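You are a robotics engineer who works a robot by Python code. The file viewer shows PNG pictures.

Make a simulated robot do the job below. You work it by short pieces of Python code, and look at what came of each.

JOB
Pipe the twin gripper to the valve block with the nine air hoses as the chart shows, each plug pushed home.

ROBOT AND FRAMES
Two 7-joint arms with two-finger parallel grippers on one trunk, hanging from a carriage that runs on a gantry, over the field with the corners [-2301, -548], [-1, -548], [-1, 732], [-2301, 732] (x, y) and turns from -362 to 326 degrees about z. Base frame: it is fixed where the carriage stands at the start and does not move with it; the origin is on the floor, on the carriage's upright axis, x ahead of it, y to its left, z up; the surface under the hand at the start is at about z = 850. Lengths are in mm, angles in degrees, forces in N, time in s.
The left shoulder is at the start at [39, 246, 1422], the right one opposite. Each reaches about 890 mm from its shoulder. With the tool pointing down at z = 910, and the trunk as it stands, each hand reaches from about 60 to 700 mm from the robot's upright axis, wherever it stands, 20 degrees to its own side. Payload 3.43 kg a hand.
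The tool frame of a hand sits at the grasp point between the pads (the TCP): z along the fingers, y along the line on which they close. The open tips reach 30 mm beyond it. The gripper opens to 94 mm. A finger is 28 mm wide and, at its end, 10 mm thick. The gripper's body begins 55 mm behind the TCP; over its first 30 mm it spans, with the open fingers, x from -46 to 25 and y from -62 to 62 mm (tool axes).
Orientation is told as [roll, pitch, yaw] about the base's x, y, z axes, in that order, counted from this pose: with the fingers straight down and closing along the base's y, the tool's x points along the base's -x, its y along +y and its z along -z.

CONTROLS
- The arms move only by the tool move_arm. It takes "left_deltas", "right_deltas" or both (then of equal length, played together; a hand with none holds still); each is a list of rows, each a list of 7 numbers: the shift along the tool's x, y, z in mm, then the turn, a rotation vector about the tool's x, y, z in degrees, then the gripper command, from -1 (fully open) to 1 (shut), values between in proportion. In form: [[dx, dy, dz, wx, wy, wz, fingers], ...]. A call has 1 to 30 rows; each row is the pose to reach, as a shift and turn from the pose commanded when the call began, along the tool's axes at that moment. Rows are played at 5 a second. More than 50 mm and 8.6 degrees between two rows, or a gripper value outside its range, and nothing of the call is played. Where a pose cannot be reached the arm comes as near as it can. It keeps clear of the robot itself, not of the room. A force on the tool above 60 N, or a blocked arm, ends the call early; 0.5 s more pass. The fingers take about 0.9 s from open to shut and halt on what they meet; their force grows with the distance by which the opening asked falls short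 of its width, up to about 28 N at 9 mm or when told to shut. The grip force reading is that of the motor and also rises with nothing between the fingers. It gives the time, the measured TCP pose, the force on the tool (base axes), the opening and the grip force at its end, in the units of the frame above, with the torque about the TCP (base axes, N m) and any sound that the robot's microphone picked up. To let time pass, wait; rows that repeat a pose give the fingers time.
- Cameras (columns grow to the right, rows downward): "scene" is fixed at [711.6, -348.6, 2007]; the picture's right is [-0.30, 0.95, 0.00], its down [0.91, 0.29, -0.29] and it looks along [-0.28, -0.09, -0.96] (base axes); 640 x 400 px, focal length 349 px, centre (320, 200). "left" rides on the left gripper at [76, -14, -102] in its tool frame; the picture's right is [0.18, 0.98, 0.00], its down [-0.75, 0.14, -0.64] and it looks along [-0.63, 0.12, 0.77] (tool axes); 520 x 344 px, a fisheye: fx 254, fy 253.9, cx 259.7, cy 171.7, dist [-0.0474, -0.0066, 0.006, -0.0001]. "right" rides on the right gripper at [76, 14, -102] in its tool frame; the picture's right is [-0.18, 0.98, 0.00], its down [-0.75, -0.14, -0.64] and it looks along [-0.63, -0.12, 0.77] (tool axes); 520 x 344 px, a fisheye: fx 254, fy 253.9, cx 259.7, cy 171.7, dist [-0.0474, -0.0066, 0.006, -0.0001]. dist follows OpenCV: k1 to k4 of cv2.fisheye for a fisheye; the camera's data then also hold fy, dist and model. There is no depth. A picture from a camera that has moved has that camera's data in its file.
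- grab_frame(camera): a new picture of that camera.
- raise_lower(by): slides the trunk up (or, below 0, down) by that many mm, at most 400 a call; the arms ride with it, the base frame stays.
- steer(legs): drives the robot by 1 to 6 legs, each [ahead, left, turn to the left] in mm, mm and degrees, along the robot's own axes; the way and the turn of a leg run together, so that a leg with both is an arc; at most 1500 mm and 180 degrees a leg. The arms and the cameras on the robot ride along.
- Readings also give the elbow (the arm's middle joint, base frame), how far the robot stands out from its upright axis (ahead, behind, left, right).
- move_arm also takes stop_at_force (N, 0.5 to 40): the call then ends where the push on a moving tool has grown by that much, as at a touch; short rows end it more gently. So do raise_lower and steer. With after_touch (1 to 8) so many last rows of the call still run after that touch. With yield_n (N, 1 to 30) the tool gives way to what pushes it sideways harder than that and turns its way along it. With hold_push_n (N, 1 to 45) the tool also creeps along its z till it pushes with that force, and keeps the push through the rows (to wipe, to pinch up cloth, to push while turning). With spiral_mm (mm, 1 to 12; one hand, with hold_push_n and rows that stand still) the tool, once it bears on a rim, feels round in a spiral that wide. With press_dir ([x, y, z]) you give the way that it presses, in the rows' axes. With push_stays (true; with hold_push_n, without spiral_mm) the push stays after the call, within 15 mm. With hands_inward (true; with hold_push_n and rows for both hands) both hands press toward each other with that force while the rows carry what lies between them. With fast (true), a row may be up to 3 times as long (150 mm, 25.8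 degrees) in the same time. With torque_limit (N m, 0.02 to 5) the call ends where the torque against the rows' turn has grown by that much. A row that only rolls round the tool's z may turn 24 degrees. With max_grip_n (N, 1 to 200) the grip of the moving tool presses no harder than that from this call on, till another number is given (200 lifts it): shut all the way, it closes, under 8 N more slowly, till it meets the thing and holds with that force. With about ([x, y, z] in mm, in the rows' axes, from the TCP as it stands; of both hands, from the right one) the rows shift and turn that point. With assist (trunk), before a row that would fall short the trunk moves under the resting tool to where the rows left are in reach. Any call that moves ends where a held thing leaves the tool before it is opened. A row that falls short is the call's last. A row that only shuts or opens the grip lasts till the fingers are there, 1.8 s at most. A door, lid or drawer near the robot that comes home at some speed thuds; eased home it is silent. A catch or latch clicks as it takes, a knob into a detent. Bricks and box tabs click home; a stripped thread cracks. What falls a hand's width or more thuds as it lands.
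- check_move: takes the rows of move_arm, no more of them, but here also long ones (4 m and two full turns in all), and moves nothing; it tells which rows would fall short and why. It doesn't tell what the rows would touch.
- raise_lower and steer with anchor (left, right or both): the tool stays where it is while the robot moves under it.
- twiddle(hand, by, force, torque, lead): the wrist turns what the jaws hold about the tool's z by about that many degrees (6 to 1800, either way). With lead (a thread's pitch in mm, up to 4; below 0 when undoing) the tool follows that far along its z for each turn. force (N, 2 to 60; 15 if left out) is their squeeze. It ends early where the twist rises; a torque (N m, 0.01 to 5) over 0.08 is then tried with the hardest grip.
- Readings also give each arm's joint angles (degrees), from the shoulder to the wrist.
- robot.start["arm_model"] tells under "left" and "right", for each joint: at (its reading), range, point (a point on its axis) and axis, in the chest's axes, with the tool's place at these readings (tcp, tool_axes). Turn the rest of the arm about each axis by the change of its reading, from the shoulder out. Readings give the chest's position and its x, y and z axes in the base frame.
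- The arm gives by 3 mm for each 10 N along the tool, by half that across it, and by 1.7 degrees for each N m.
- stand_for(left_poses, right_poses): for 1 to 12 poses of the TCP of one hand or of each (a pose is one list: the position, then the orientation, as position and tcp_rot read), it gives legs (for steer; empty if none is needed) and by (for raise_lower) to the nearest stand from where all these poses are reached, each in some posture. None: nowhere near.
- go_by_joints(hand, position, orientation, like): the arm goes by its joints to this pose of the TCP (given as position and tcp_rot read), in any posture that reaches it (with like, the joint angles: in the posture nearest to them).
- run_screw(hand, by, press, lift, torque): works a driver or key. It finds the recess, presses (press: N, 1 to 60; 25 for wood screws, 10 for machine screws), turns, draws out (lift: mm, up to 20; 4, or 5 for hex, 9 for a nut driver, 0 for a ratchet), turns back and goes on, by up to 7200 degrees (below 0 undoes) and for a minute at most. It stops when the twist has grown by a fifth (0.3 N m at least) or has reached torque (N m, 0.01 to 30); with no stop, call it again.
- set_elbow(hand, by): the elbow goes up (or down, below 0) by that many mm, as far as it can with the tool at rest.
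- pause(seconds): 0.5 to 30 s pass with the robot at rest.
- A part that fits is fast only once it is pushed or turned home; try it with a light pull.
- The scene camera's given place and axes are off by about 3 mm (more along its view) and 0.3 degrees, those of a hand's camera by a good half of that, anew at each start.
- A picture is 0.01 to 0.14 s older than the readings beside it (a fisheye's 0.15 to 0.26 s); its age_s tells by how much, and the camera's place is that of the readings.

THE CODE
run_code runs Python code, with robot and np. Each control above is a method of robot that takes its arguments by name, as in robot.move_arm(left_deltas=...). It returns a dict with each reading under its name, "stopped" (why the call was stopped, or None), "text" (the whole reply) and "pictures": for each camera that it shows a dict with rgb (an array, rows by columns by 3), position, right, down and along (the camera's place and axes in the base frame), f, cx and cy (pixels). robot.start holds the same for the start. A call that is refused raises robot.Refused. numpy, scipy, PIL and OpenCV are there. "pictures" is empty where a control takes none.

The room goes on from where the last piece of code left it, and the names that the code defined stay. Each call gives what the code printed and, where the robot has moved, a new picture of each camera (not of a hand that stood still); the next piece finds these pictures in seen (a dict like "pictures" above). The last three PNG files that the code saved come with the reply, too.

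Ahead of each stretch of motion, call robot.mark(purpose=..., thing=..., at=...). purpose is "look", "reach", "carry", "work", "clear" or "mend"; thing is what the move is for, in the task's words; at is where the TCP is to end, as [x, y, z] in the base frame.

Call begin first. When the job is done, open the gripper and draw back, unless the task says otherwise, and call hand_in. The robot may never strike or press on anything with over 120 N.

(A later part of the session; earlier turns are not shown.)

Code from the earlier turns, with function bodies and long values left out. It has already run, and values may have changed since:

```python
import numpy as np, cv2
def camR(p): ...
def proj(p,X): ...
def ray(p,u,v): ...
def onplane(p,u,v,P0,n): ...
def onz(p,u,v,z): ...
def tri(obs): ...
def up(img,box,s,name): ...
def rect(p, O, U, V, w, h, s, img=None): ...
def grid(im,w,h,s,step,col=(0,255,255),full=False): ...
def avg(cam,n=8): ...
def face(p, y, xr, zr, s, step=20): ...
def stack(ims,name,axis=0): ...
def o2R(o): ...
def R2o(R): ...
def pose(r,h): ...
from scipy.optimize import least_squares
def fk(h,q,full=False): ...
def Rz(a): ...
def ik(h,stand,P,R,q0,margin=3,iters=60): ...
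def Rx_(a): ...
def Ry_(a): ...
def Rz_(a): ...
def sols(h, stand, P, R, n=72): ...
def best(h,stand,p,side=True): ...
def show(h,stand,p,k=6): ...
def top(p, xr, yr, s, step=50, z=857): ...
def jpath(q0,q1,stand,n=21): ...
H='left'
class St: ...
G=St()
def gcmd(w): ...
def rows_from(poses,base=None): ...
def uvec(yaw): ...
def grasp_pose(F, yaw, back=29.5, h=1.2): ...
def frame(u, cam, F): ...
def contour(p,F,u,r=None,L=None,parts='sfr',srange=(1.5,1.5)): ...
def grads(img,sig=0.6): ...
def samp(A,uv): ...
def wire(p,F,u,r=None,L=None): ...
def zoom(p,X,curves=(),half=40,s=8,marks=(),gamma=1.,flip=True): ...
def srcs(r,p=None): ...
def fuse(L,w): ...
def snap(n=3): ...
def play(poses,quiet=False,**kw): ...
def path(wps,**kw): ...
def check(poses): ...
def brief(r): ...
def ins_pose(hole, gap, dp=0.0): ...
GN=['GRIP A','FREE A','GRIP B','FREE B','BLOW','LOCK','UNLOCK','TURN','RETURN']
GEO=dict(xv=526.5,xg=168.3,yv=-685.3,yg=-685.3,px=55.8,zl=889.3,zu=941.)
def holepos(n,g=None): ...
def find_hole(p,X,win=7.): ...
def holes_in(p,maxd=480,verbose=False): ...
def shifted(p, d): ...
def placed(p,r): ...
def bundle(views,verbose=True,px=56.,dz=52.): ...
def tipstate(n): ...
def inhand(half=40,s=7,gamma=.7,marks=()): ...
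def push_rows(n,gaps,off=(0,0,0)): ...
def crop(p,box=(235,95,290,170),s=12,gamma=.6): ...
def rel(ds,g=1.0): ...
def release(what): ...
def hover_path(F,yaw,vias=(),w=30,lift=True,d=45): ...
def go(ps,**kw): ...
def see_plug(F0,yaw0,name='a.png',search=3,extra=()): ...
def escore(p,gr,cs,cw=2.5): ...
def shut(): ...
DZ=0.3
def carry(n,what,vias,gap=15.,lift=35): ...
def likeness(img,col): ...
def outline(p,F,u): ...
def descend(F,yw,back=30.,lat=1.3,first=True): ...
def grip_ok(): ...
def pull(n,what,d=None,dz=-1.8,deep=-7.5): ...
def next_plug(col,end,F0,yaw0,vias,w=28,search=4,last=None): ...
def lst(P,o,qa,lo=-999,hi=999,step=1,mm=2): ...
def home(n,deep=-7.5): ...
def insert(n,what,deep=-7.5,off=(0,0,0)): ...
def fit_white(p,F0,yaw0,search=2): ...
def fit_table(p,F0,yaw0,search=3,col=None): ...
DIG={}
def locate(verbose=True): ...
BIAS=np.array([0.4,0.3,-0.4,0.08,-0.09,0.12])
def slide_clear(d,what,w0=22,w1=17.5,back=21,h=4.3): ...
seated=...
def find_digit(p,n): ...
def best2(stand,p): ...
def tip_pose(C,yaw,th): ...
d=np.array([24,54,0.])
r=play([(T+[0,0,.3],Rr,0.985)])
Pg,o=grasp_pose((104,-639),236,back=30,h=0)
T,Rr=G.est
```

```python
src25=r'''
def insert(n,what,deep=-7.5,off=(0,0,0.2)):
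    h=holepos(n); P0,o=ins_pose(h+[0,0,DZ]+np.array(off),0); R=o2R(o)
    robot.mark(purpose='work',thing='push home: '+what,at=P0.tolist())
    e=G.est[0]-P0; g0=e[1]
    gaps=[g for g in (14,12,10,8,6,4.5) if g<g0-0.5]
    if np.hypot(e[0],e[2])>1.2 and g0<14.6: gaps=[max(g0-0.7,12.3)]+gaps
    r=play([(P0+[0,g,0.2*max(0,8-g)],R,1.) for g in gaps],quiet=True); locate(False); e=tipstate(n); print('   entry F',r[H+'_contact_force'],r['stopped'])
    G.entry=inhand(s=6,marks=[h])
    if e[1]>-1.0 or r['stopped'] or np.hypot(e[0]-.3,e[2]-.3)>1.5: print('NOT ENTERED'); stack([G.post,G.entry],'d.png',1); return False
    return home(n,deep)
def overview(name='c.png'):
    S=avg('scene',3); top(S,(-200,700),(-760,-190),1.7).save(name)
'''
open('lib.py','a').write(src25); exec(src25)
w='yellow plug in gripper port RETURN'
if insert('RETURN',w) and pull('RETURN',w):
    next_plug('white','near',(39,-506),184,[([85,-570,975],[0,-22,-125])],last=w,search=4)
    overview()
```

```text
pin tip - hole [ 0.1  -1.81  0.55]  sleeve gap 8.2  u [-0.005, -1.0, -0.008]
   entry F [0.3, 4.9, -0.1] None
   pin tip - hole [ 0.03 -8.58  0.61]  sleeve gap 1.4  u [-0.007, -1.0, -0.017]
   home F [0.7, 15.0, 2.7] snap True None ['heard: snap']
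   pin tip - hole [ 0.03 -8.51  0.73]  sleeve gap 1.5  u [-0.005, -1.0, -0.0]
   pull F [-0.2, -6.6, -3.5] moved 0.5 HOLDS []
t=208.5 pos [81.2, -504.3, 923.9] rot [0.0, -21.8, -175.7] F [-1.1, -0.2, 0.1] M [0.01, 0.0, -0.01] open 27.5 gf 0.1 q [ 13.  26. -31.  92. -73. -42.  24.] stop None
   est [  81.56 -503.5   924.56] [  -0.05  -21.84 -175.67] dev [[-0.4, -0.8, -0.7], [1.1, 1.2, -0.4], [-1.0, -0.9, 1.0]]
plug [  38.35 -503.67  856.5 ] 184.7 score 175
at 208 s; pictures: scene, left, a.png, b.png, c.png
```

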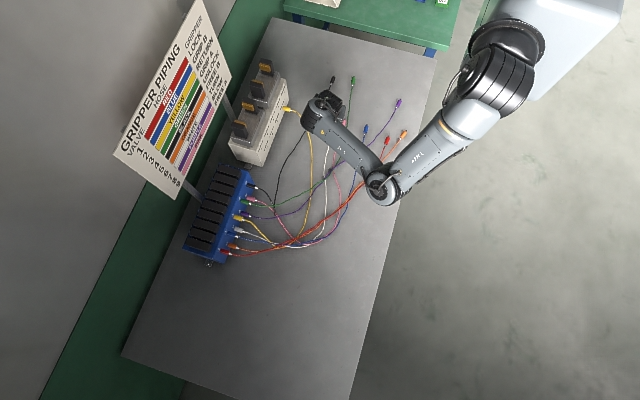

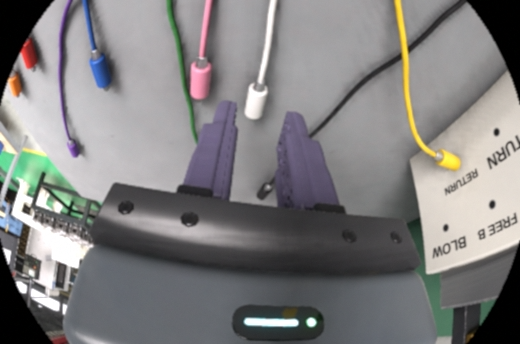

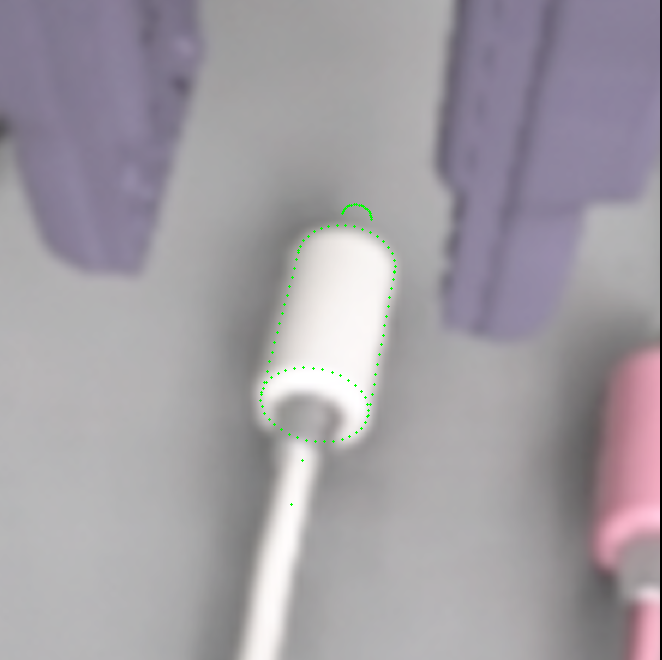

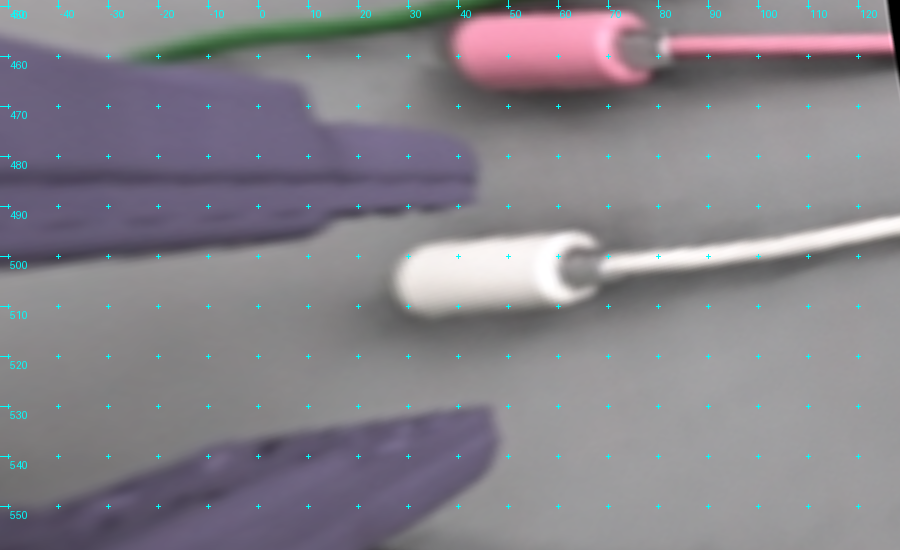

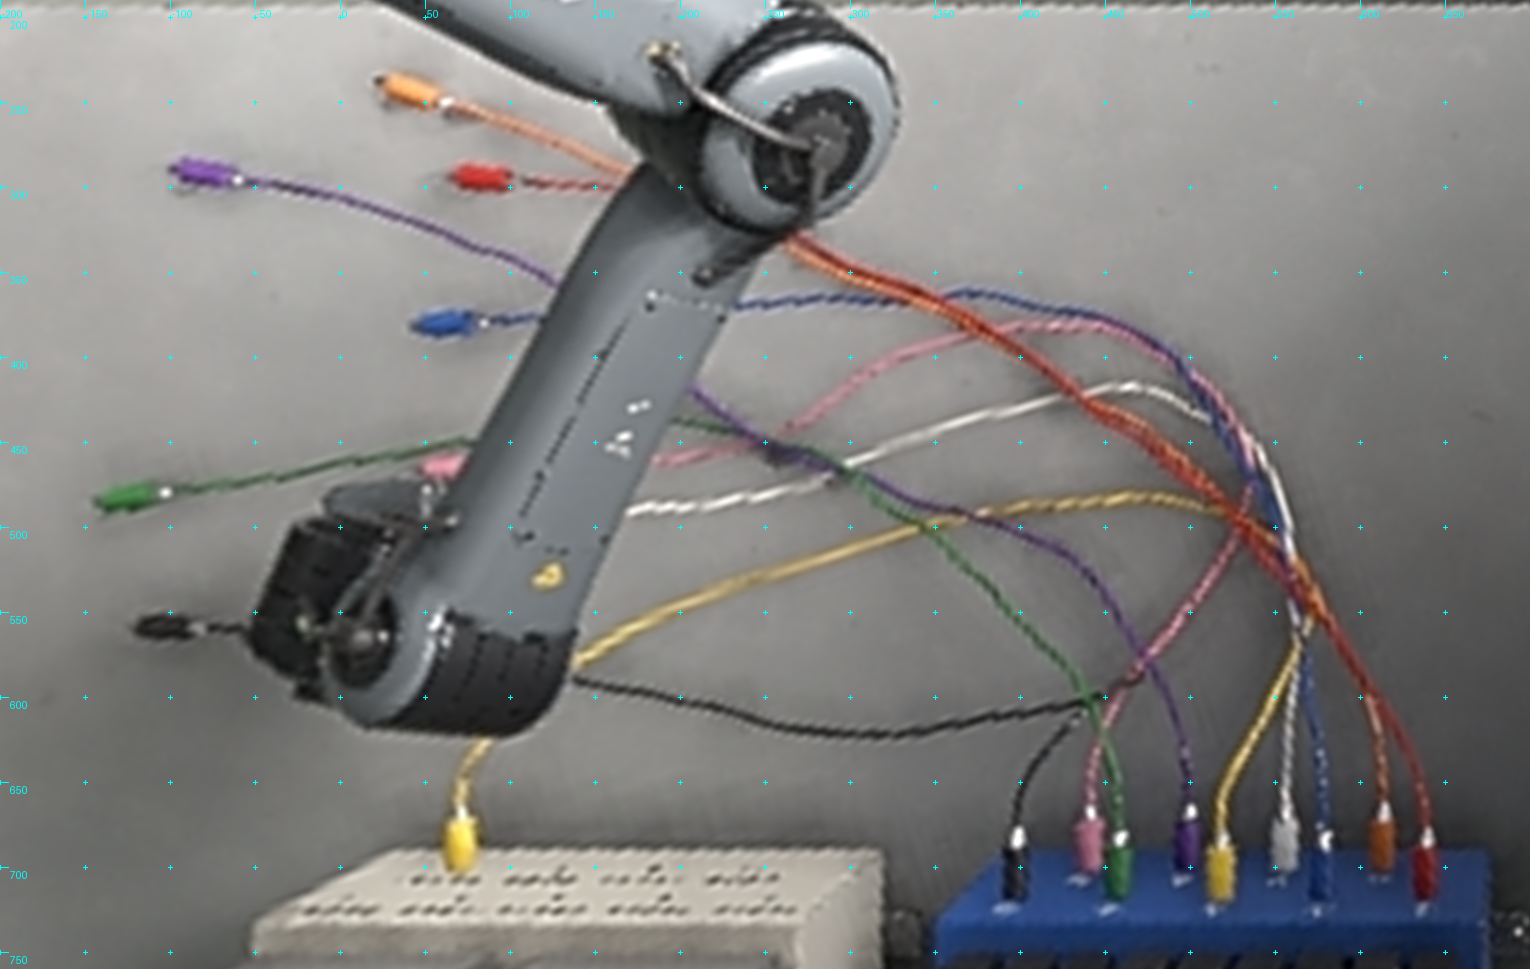

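```python
if descend(G.F,G.yw) and grip_ok():
    carry('TURN','white hose plug to gripper port TURN',[([118,-560,955],[0,-22,-130])])
    stack(seated(G.loc,['RETURN']),'b.png',1)
```

```text
touch z 883.6 (nominal 883.1) [-0.6, 0.5, 0.4] True
in tool [-15.6   -1.29  35.6 ] yaw diff 0.0 back 29.5 dz -0.2
shut: opening 12.7 force 27.8 [0.6, 0.1, -1.3]
t=216.0 pos [140.5, -646.4, 915.8] rot [0.3, -22.1, -90.3] F [0.1, -0.3, 0.6] M [0.0, 0.0, -0.01] open 12.7 gf 28.0 q [ 14.  20. -29.  83. -28. -65.  62.] stop None
   est [ 140.6  -645.96  915.54] [  0.33 -22.16 -90.28] dev [[-0.1, -0.4, 0.3], [0.6, 0.9, -0.8], [-0.7, -0.8, 0.8]]
   located by ['LOCK', 'UNLOCK'] digits [] shift [ 0.24  0.28 -0.6   0.08 -0.08  0.11] res 0.01
   pin tip - hole [-0.37  3.97  0.02]  sleeve gap 14.0  u [-0.001, -1.0, -0.006]
at 216 s; pictures: scene, left, a.png, b.png
```

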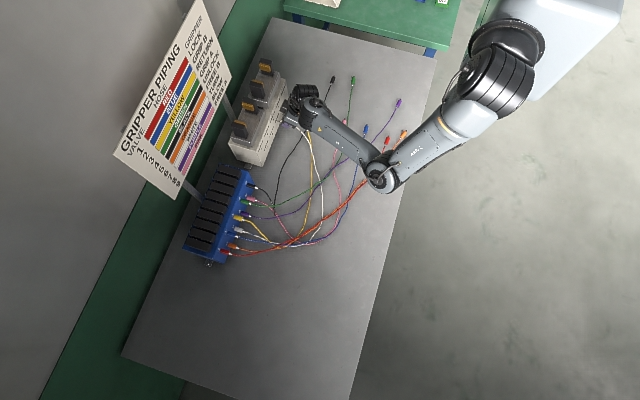

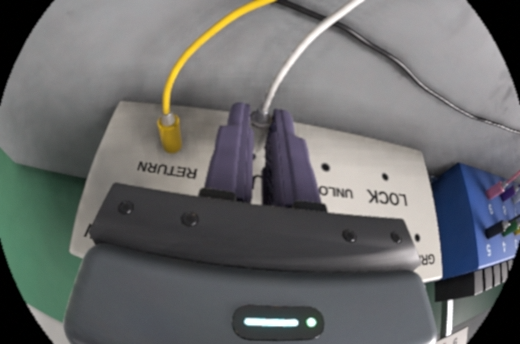

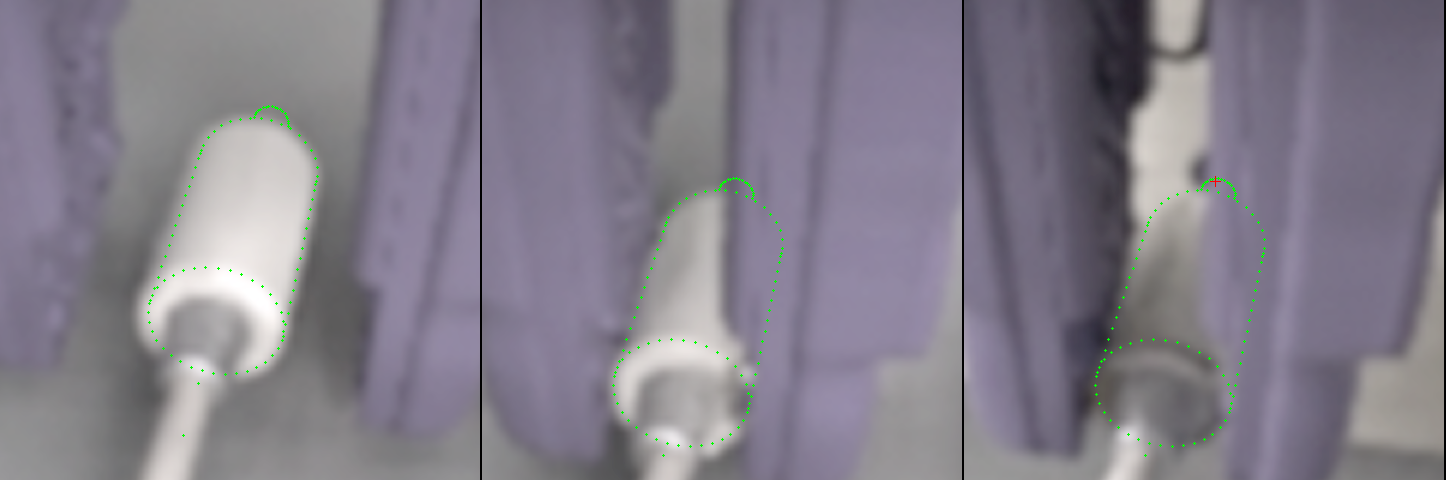

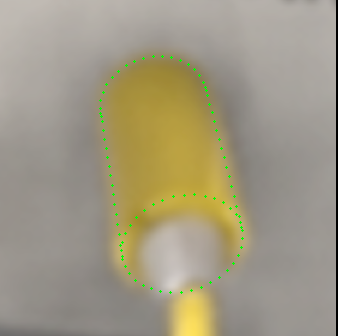

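```python
w='white plug in gripper port TURN'
if insert('TURN',w) and pull('TURN',w):
    next_plug('black','near',(-119,-553),179,[([45,-575,985],[0,-22,-130])],last=w,search=5)
    overview()
```

```text
pin tip - hole [-0.43 -0.91 -0.25]  sleeve gap 9.1  u [-0.002, -1.0, -0.01]
   entry F [0.4, 9.7, 3.1] None
NOT ENTERED
at 217 s; pictures: scene, left, d.png
```

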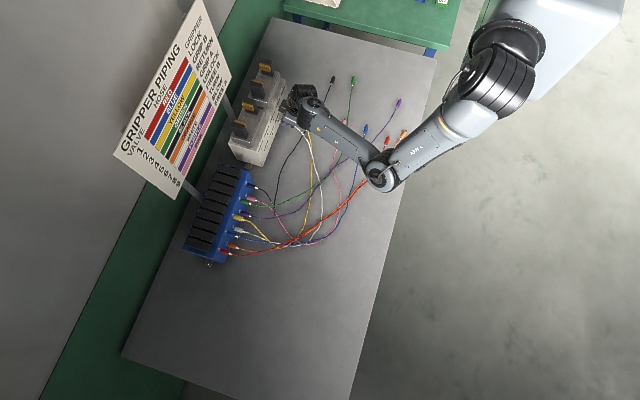

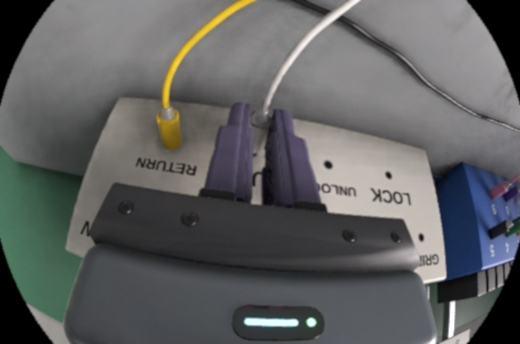

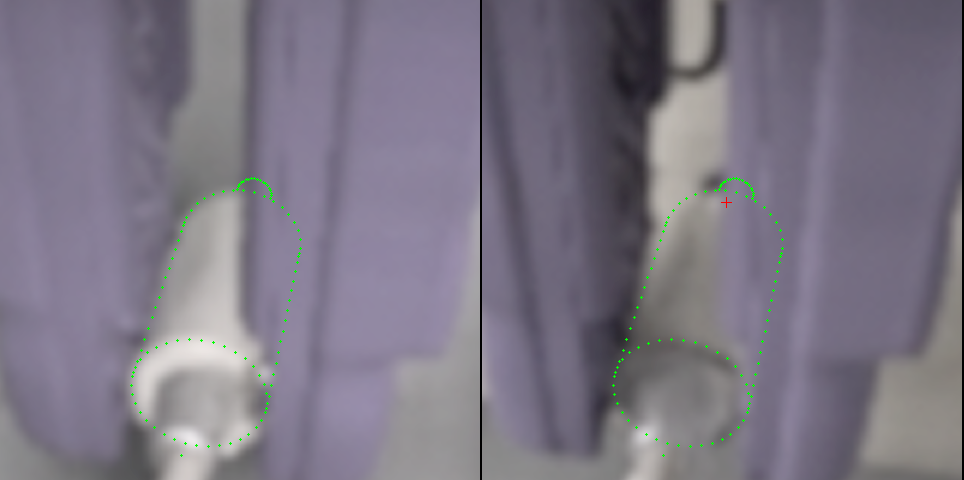

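```python
robot.mark(purpose='mend',thing='white plug at gripper port TURN',at=(G.est[0]+[0.7,-2,0.8]).tolist())
T,R=G.est
r=play([(T+[x,y,z],R,1.) for x,y,z in ((.2,4,-.2),(.8,7,.3),(.9,6,.6),(.9,4,.7),(.9,2,.9),(.9,0,1.2))],quiet=True); locate(); e=tipstate('TURN'); print(r['left_contact_force'])
G.entry=inhand(s=6,marks=[holepos('TURN')]); stack([G.post,G.entry],'d.png',1)
```

```text
located by ['GRIP A', 'LOCK', 'UNLOCK'] digits [] shift [ 0.33  0.48 -0.91  0.09 -0.05  0.15] res 0.04
   pin tip - hole [ 0.26 -1.74  0.98]  sleeve gap 8.3  u [-0.002, -1.0, -0.008]
[-0.6, 3.7, -0.3]
at 219 s; pictures: scene, d.png
```

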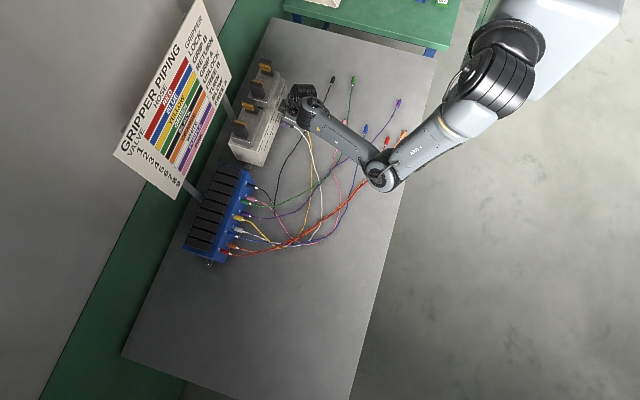

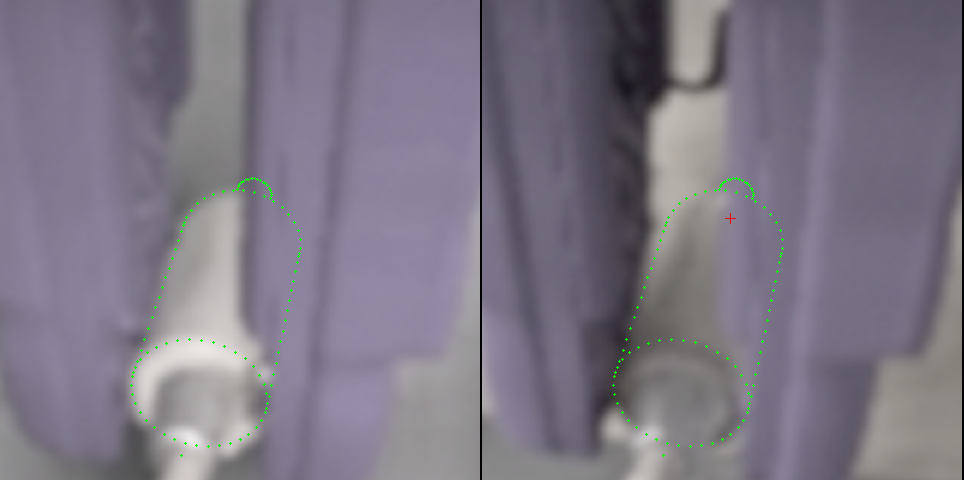

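```python
robot.mark(purpose='work',thing='push home: '+w,at=(G.est[0]+[0,-7,0]).tolist())
if home('TURN') and pull('TURN',w):
    next_plug('black','near',(-119,-553),179,[([45,-575,985],[0,-22,-130])],last=w,search=5)
    overview()
```

```text
pin tip - hole [ 0.31 -9.65  0.65]  sleeve gap 0.3  u [0.002, -1.0, -0.015]
   home F [-0.9, 15.1, 1.6] snap True None ['heard: snap']
   pin tip - hole [ 0.2  -9.33  1.33]  sleeve gap 0.7  u [0.003, -1.0, 0.005]
   pull F [-1.8, -6.8, -5.7] moved 0.9 HOLDS []
t=225.5 pos [-74.0, -552.7, 922.3] rot [0.0, -21.7, 179.0] F [0.7, 0.0, 0.3] M [0.0, 0.01, 0.01] open 28.4 gf 0.1 q [ 26.   4. -35.  67. -66. -51.  13.] stop None
   est [ -73.31 -554.45  923.71] [ -0.08 -21.76 178.98] dev [[-0.7, 1.7, -1.4], [0.5, -0.9, -0.1], [-0.2, -0.2, 1.1]]
plug [-117.04 -553.09  856.5 ] 178.0 score 194
at 226 s; pictures: scene, left, a.png, b.png, c.png
```

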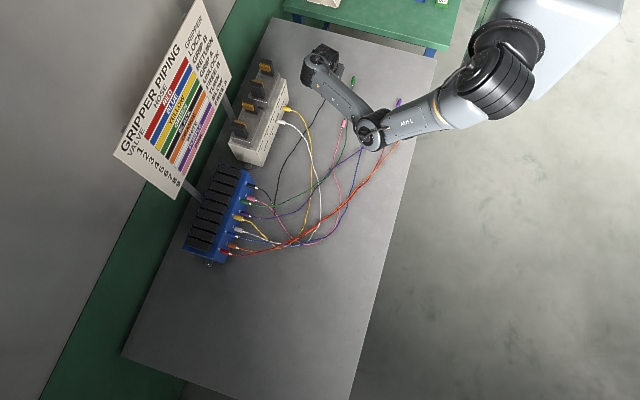

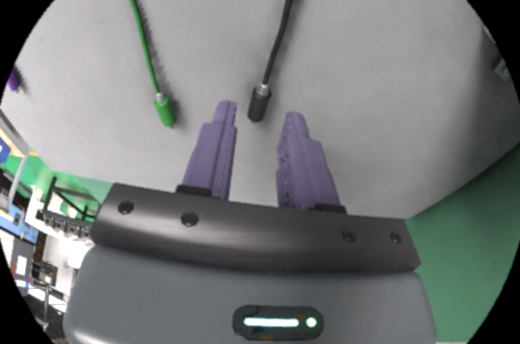

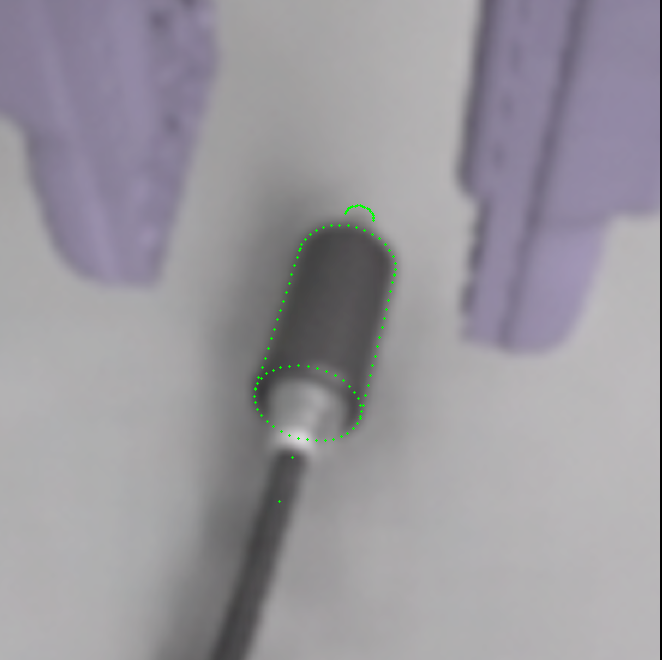

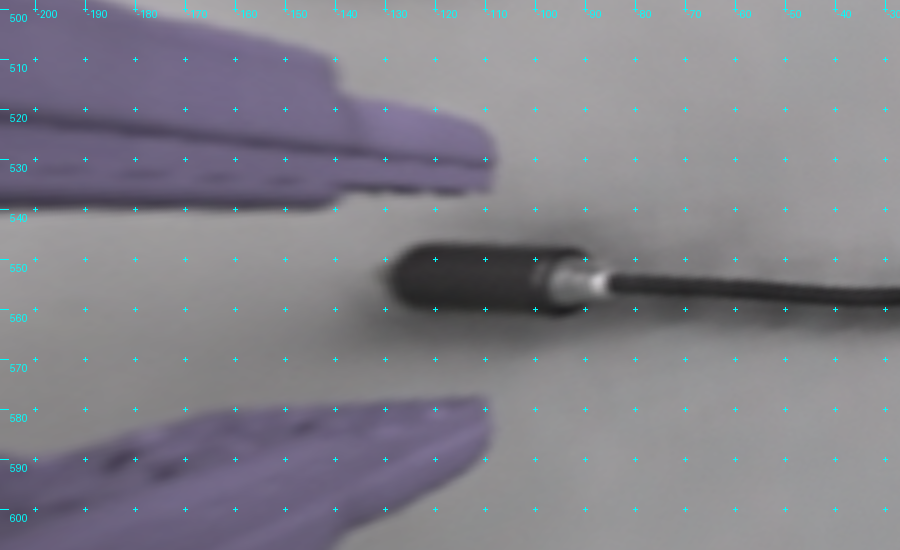

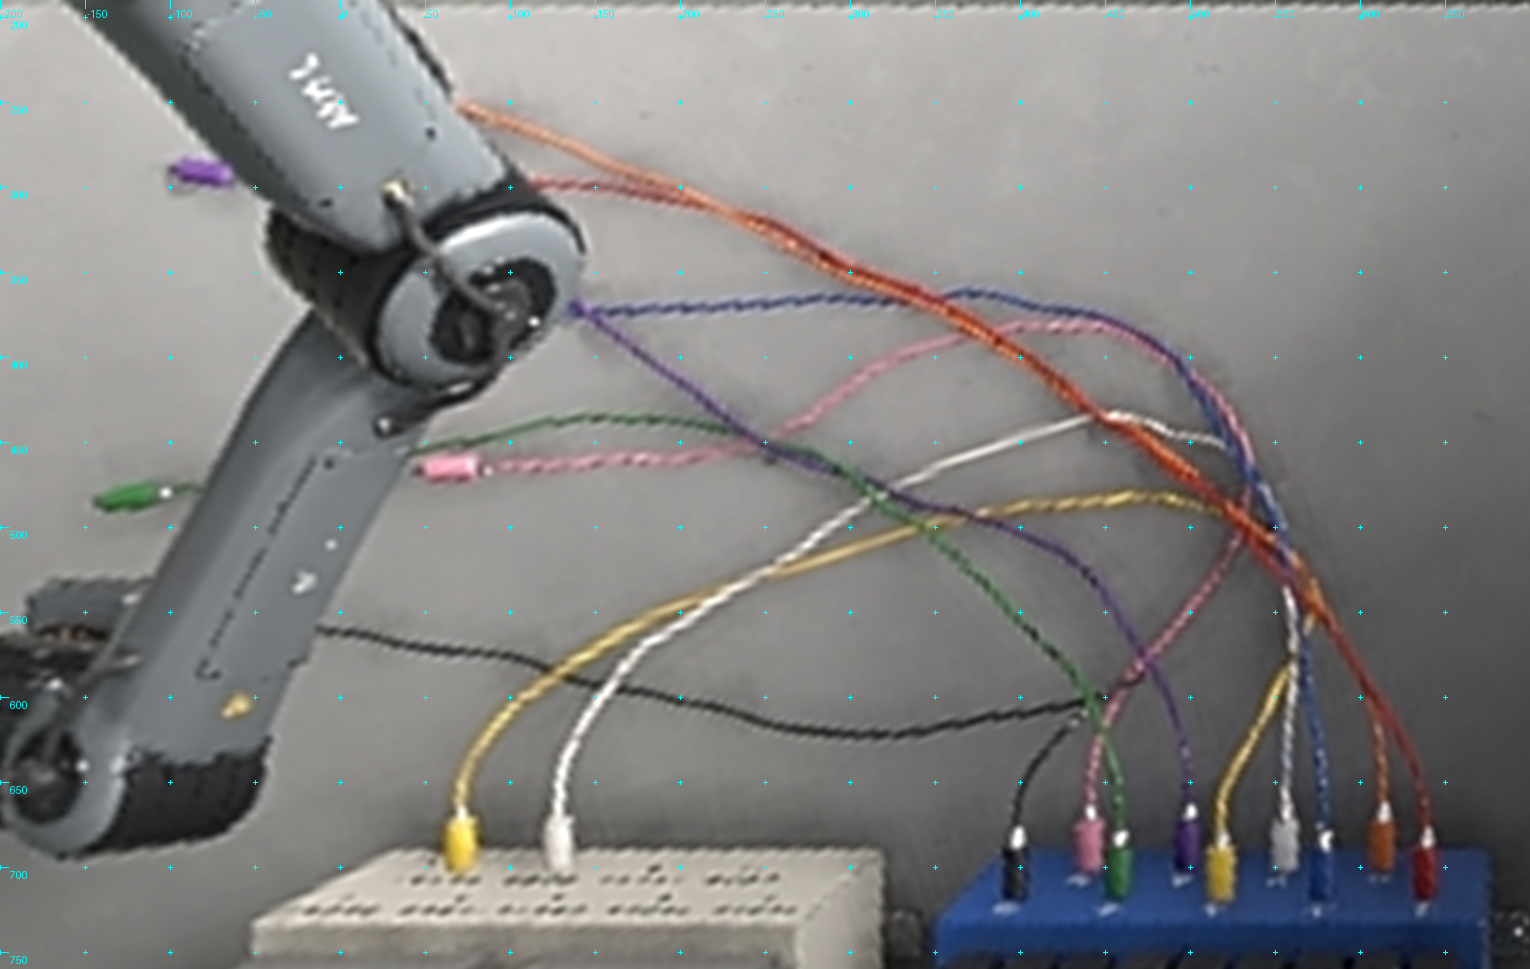

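```python
src26=r'''
LAB={}
def find_label(p,n):
    c0=LAB.get(n,np.array([0,0,19.3])); X=holepos(n)+[0,0,19.3]; uv=proj(p,X)
    if not(12<uv[0]<507 and 12<uv[1]<331) or (X-p['position'])@p['along']<=0: return None
    s=3
    for it in range(3):
        im=rect(p,X,[1,0,0],[0,0,1],(-26,26.01),(-9,9.01),s).astype(float)
        a=np.arange(im.shape[1])/s-26; b=np.arange(im.shape[0])/s-9; A,B=np.meshgrid(a,b)
        rim=(np.abs(A)>24.5)|(np.abs(B)>7.8); Y=im.mean(2)
        M=lambda m:np.c_[np.ones(m.sum()),A[m],B[m],A[m]**2]
        co=np.linalg.lstsq(M(rim),Y[rim],rcond=None)[0]; bg=co[0]+co[1]*A+co[2]*B+co[3]*A*A
        dk=1-(Y/np.maximum(bg,1))**2.2
        if dk.max()<0.25: return None
        w=np.clip(dk-0.1,0,None)*~rim
        c=np.array([(w*A).sum(),0,(w*B).sum()])/w.sum(); out=X+c
        X=out-(c0-[0,0,19.3]) if n in LAB else X
    sat=np.ptp(im,axis=2)/np.maximum(im.max(2),1)
    if np.abs(dk[rim]).max()>0.25 or np.percentile(sat[Y>0.6*bg],99)>0.22: return None
    return out
def locate(verbose=True):
    p=G.p; hs=holes_in(p,420); hs={k:v for k,v in hs.items() if k not in G.done}
    dg={}
    for n in DIG:
        X=find_digit(p,n)
        if X is not None and np.linalg.norm(X-holepos(n)-DIG[n])<5: dg[n]=proj(p,X)
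    for n in LAB:
        X=find_label(p,n)
        if X is not None and np.linalg.norm(X-holepos(n)-LAB[n])<5: dg[n]=proj(p,X)
    OF={**DIG,**LAB}
    def res(d):
        q=shifted(p,d); return np.concatenate([(d[:3]-BIAS[:3])/0.8,(d[3:]-BIAS[3:])/0.12]+[(proj(q,holepos(n))-uv)/0.15 for n,uv in hs.items()]+[(proj(q,holepos(n)+OF[n])-uv)/(0.35 if isinstance(n,str) else 0.25) for n,uv in dg.items()])
    o=least_squares(res,np.zeros(6),loss='soft_l1',f_scale=2.)
    q=shifted(p,o.x); G.raw=p; G.hs=hs; G.loc=q; G.est=q['tool']
    if verbose: print('   located by',list(hs),'print',list(dg),'shift',o.x,'res',np.round(np.abs(o.fun[6:]).max()*0.15,2) if hs or dg else None)
    return q
def calib_labels():
    acc={n:[] for n in GN}; keep=(G.p,G.est,G.done,dict(LAB)); LAB.clear()
    for t,p,L,c in G.log:
        if p['tool'][0][0]>480 or p['tool'][0][1]>-480: continue
        G.p=p; hs=[k for k in holes_in(p,420) if isinstance(k,str) and k not in G.done]
        if len(hs)<2: continue
        q=locate(False)
        for n in acc:
            if np.linalg.norm(holepos(n)-q['position'])>330: continue
            X=find_label(q,n)
            if X is not None: acc[n].append(X-holepos(n))
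    G.p,G.est,G.done,old=keep; LAB.update(old)
    for n,v in acc.items():
        if v: LAB[n]=np.median(v,0); print(n,len(v),LAB[n],np.std(v,0))
'''
open('lib.py','a').write(src26); exec(src26); calib_labels()
if descend(G.F,G.yw+0.5) and grip_ok():
    carry('UNLOCK','black hose plug to gripper port UNLOCK',[([70,-545,990],[0,-22,-140]),([185,-575,960],[0,-22,-100])])
    stack(seated(G.loc,['TURN','RETURN']),'b.png',1)
```

```text
GRIP A 22 [ 1.91  0.   19.42] [0.46 0.   0.07]
FREE A 5 [ 2.2   0.   19.39] [0.27 0.   0.04]
BLOW 1 [ 0.53  0.   19.21] [0. 0. 0.]
LOCK 34 [-0.21  0.   19.07] [0.41 0.   0.07]
UNLOCK 12 [ 0.67  0.   19.11] [0.25 0.   0.09]
RETURN 4 [ 0.24  0.   19.66] [0.09 0.   0.16]
touch z 884.4 (nominal 883.1) [-0.2, -0.2, 0.1] True
in tool [-16.07  -0.42  35.71] yaw diff -0.3 back 30.0 dz -0.9
shut: opening 12.6 force 27.7 [0.3, -0.8, 0.6]
t=233.3 pos [198.1, -644.2, 913.0] rot [0.0, -22.5, -90.1] F [0.2, 0.2, -0.1] M [0.01, 0.02, 0.01] open 12.6 gf 28.6 q [ 12.  25. -24.  84. -34. -60.  65.] stop None
   est [ 198.01 -644.42  913.37] [ -0.   -22.57 -90.11] dev [[0.1, 0.2, -0.4], [0.7, -0.1, 0.2], [-0.9, 0.0, -0.0]]
   located by ['BLOW', 'LOCK'] print ['BLOW', 'RETURN'] shift [ 0.3   2.23 -1.14  0.09 -0.09  0.11] res 0.06
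   pin tip - hole [ 0.97  6.78 -2.3 ]  sleeve gap 16.8  u [-0.0, -1.0, 0.004]
at 233 s; pictures: scene, left, a.png, b.png
```

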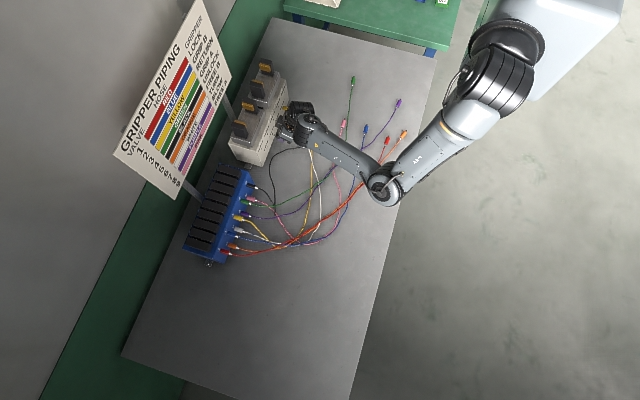

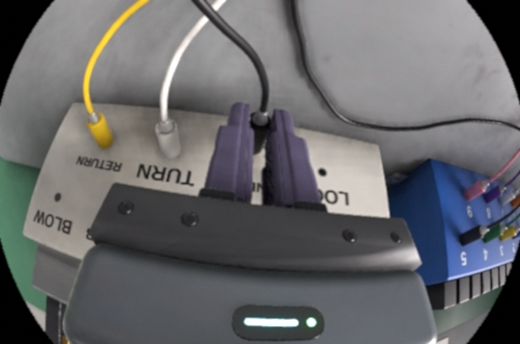

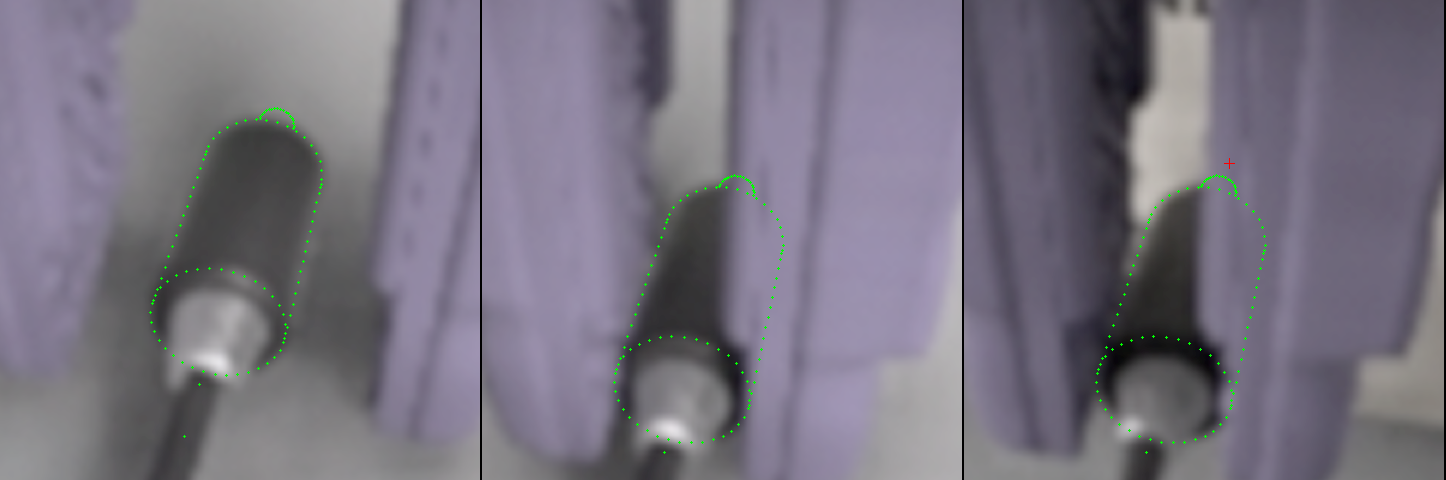

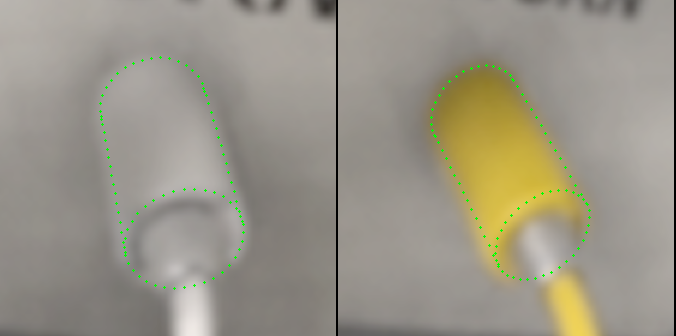

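```python
src27=r'''
def insert(n,what,deep=-7.5,off=(0.2,0,0.4)):
    h=holepos(n); P0,o=ins_pose(h+[0,0,DZ]+np.array(off),0); R=o2R(o)
    robot.mark(purpose='work',thing='push home: '+what,at=P0.tolist())
    e=G.est[0]-P0; g0=e[1]
    if np.hypot(e[0],e[2])>1.3:
        g1=min(g0,12.6); play([(P0+[0,(g0+g1)/2,0],R,1.),(P0+[0,g1,0],R,1.)],quiet=True); locate(False); tipstate(n); g0=(G.est[0]-P0)[1]
    gaps=[g for g in (14,12,10,8,6,4.5) if g<g0-0.5]
    r=play([(P0+[0,g,0.15*max(0,8-g)],R,1.) for g in gaps],quiet=True); locate(False); e=tipstate(n); print('   entry F',r[H+'_contact_force'],r['stopped'])
    G.entry=inhand(s=6,marks=[h])
    if e[1]>-1.2 or r['stopped'] or np.hypot(e[0]-.3,e[2]-.4)>1.5: print('NOT ENTERED'); stack([G.post,G.entry],'d.png',1); return False
    return home(n,deep)
'''
open('lib.py','a').write(src27); exec(src27)
w='black plug in gripper port UNLOCK'
if insert('UNLOCK',w) and pull('UNLOCK',w):
    next_plug('red','near',(66,-290),176,[([160,-480,1000],[0,-22,-135])],last=w,search=5)
    overview()
```

```text
pin tip - hole [0.21 1.34 1.12]  sleeve gap 11.3  u [0.003, -1.0, -0.003]
   pin tip - hole [ 0.38 -2.83  0.18]  sleeve gap 7.2  u [0.001, -1.0, -0.001]
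   entry F [-0.3, 5.7, 1.5] None
   pin tip - hole [ 0.19 -8.95 -0.37]  sleeve gap 1.1  u [-0.0, -1.0, -0.016]
   home F [0.6, 15.0, 1.6] snap True None ['heard: snap']
   pin tip - hole [ 0.25 -9.13  0.27]  sleeve gap 0.9  u [0.005, -1.0, 0.005]
   pull F [0.9, -6.2, -4.6] moved 0.4 HOLDS []
t=242.4 pos [111.7, -291.4, 924.9] rot [-0.1, -21.9, 176.1] F [-0.2, 0.3, -0.1] M [0.0, -0.04, -0.01] open 28.5 gf 0.1 q [-14.  45. -38. 122. -53. -45.  17.] stop None
   est [ 112.6  -291.75  926.33] [ -0.06 -21.94 176.09] dev [[-0.9, 0.4, -1.4], [0.5, -0.9, 0.1], [0.1, 0.8, 0.9]]
plug [  68.51 -287.5   856.5 ] 175.5 score 237
at 242 s; pictures: scene, left, a.png, b.png, c.png
```

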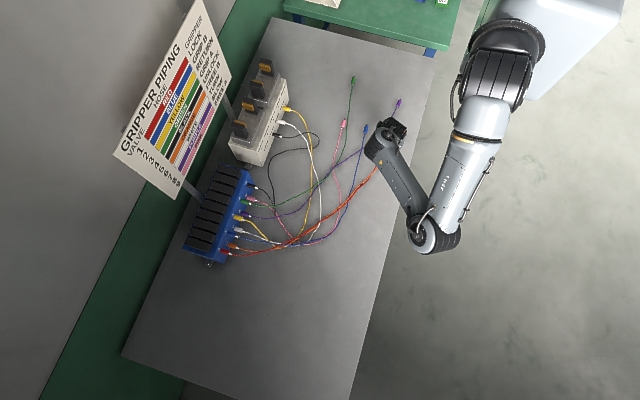

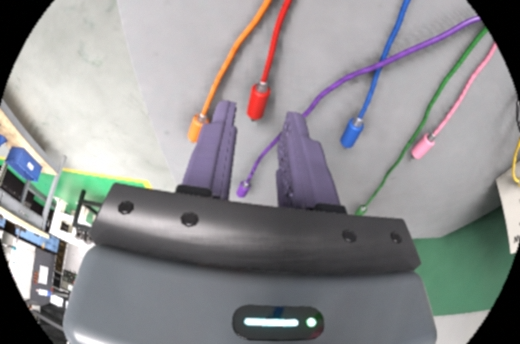

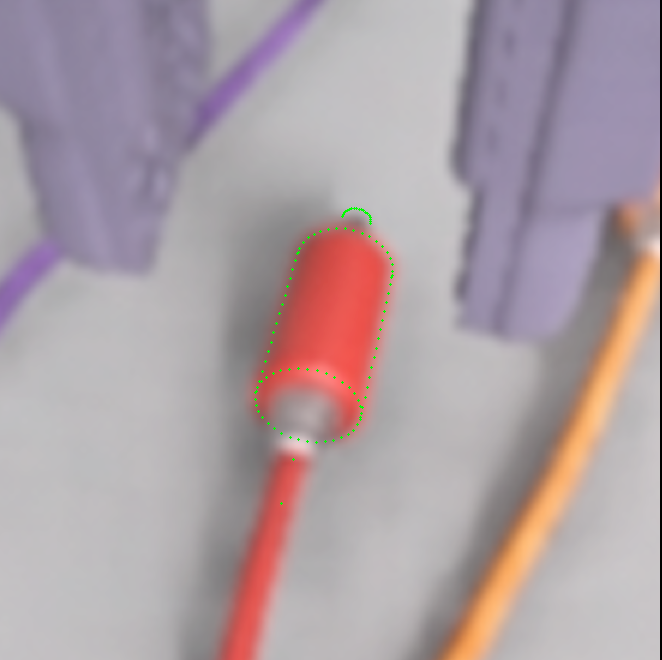

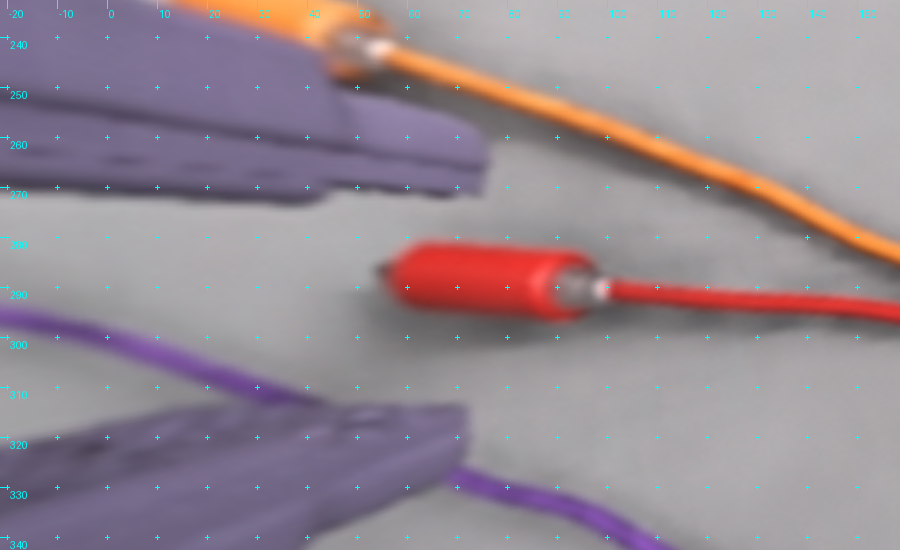

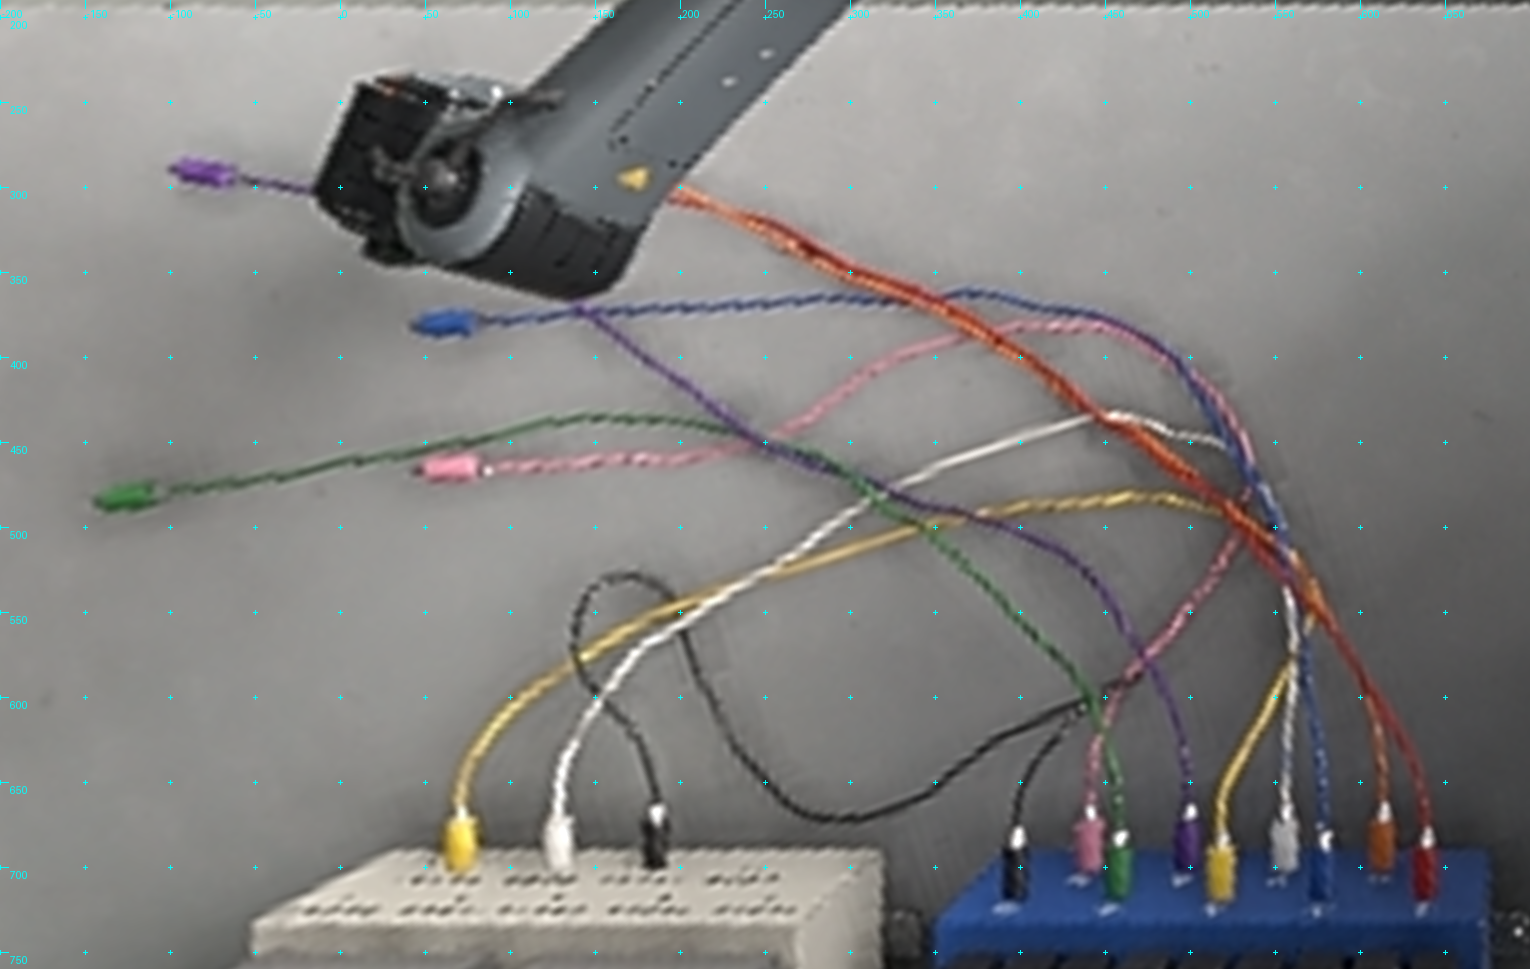

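```python
if descend(G.F,G.yw) and grip_ok():
    carry('LOCK','red hose plug to gripper port LOCK',[([205,-440,985],[0,-22,-132])])
    stack(seated(G.loc,['UNLOCK','TURN']),'b.png',1); overview()
```

```text
touch z 883.9 (nominal 883.1) [0.1, -0.6, -0.1] True
in tool [-14.47  -1.87  34.9 ] yaw diff -0.5 back 28.3 dz -0.4
shut: opening 12.8 force 28.1 [1.3, -0.2, 0.9]
t=250.3 pos [252.6, -646.0, 913.9] rot [0.1, -22.1, -90.0] F [-0.1, 0.9, -0.5] M [0.03, 0.0, -0.01] open 12.7 gf 27.7 q [ 12.  31. -22.  83. -41. -55.  70.] stop None
   est [ 252.5  -646.22  914.86] [  0.09 -22.1  -90.09] dev [[0.1, 0.2, -1.0], [-0.1, -0.5, -0.0], [0.0, 0.4, 0.7]]
   located by ['FREE B', 'BLOW'] print [4, 5, 9] shift [ 0.63  0.6  -0.43  0.09 -0.12  0.14] res 0.12
   pin tip - hole [-0.09  5.37 -0.23]  sleeve gap 15.4  u [0.001, -1.0, 0.001]
at 250 s; pictures: scene, left, a.png, b.png, c.png
```

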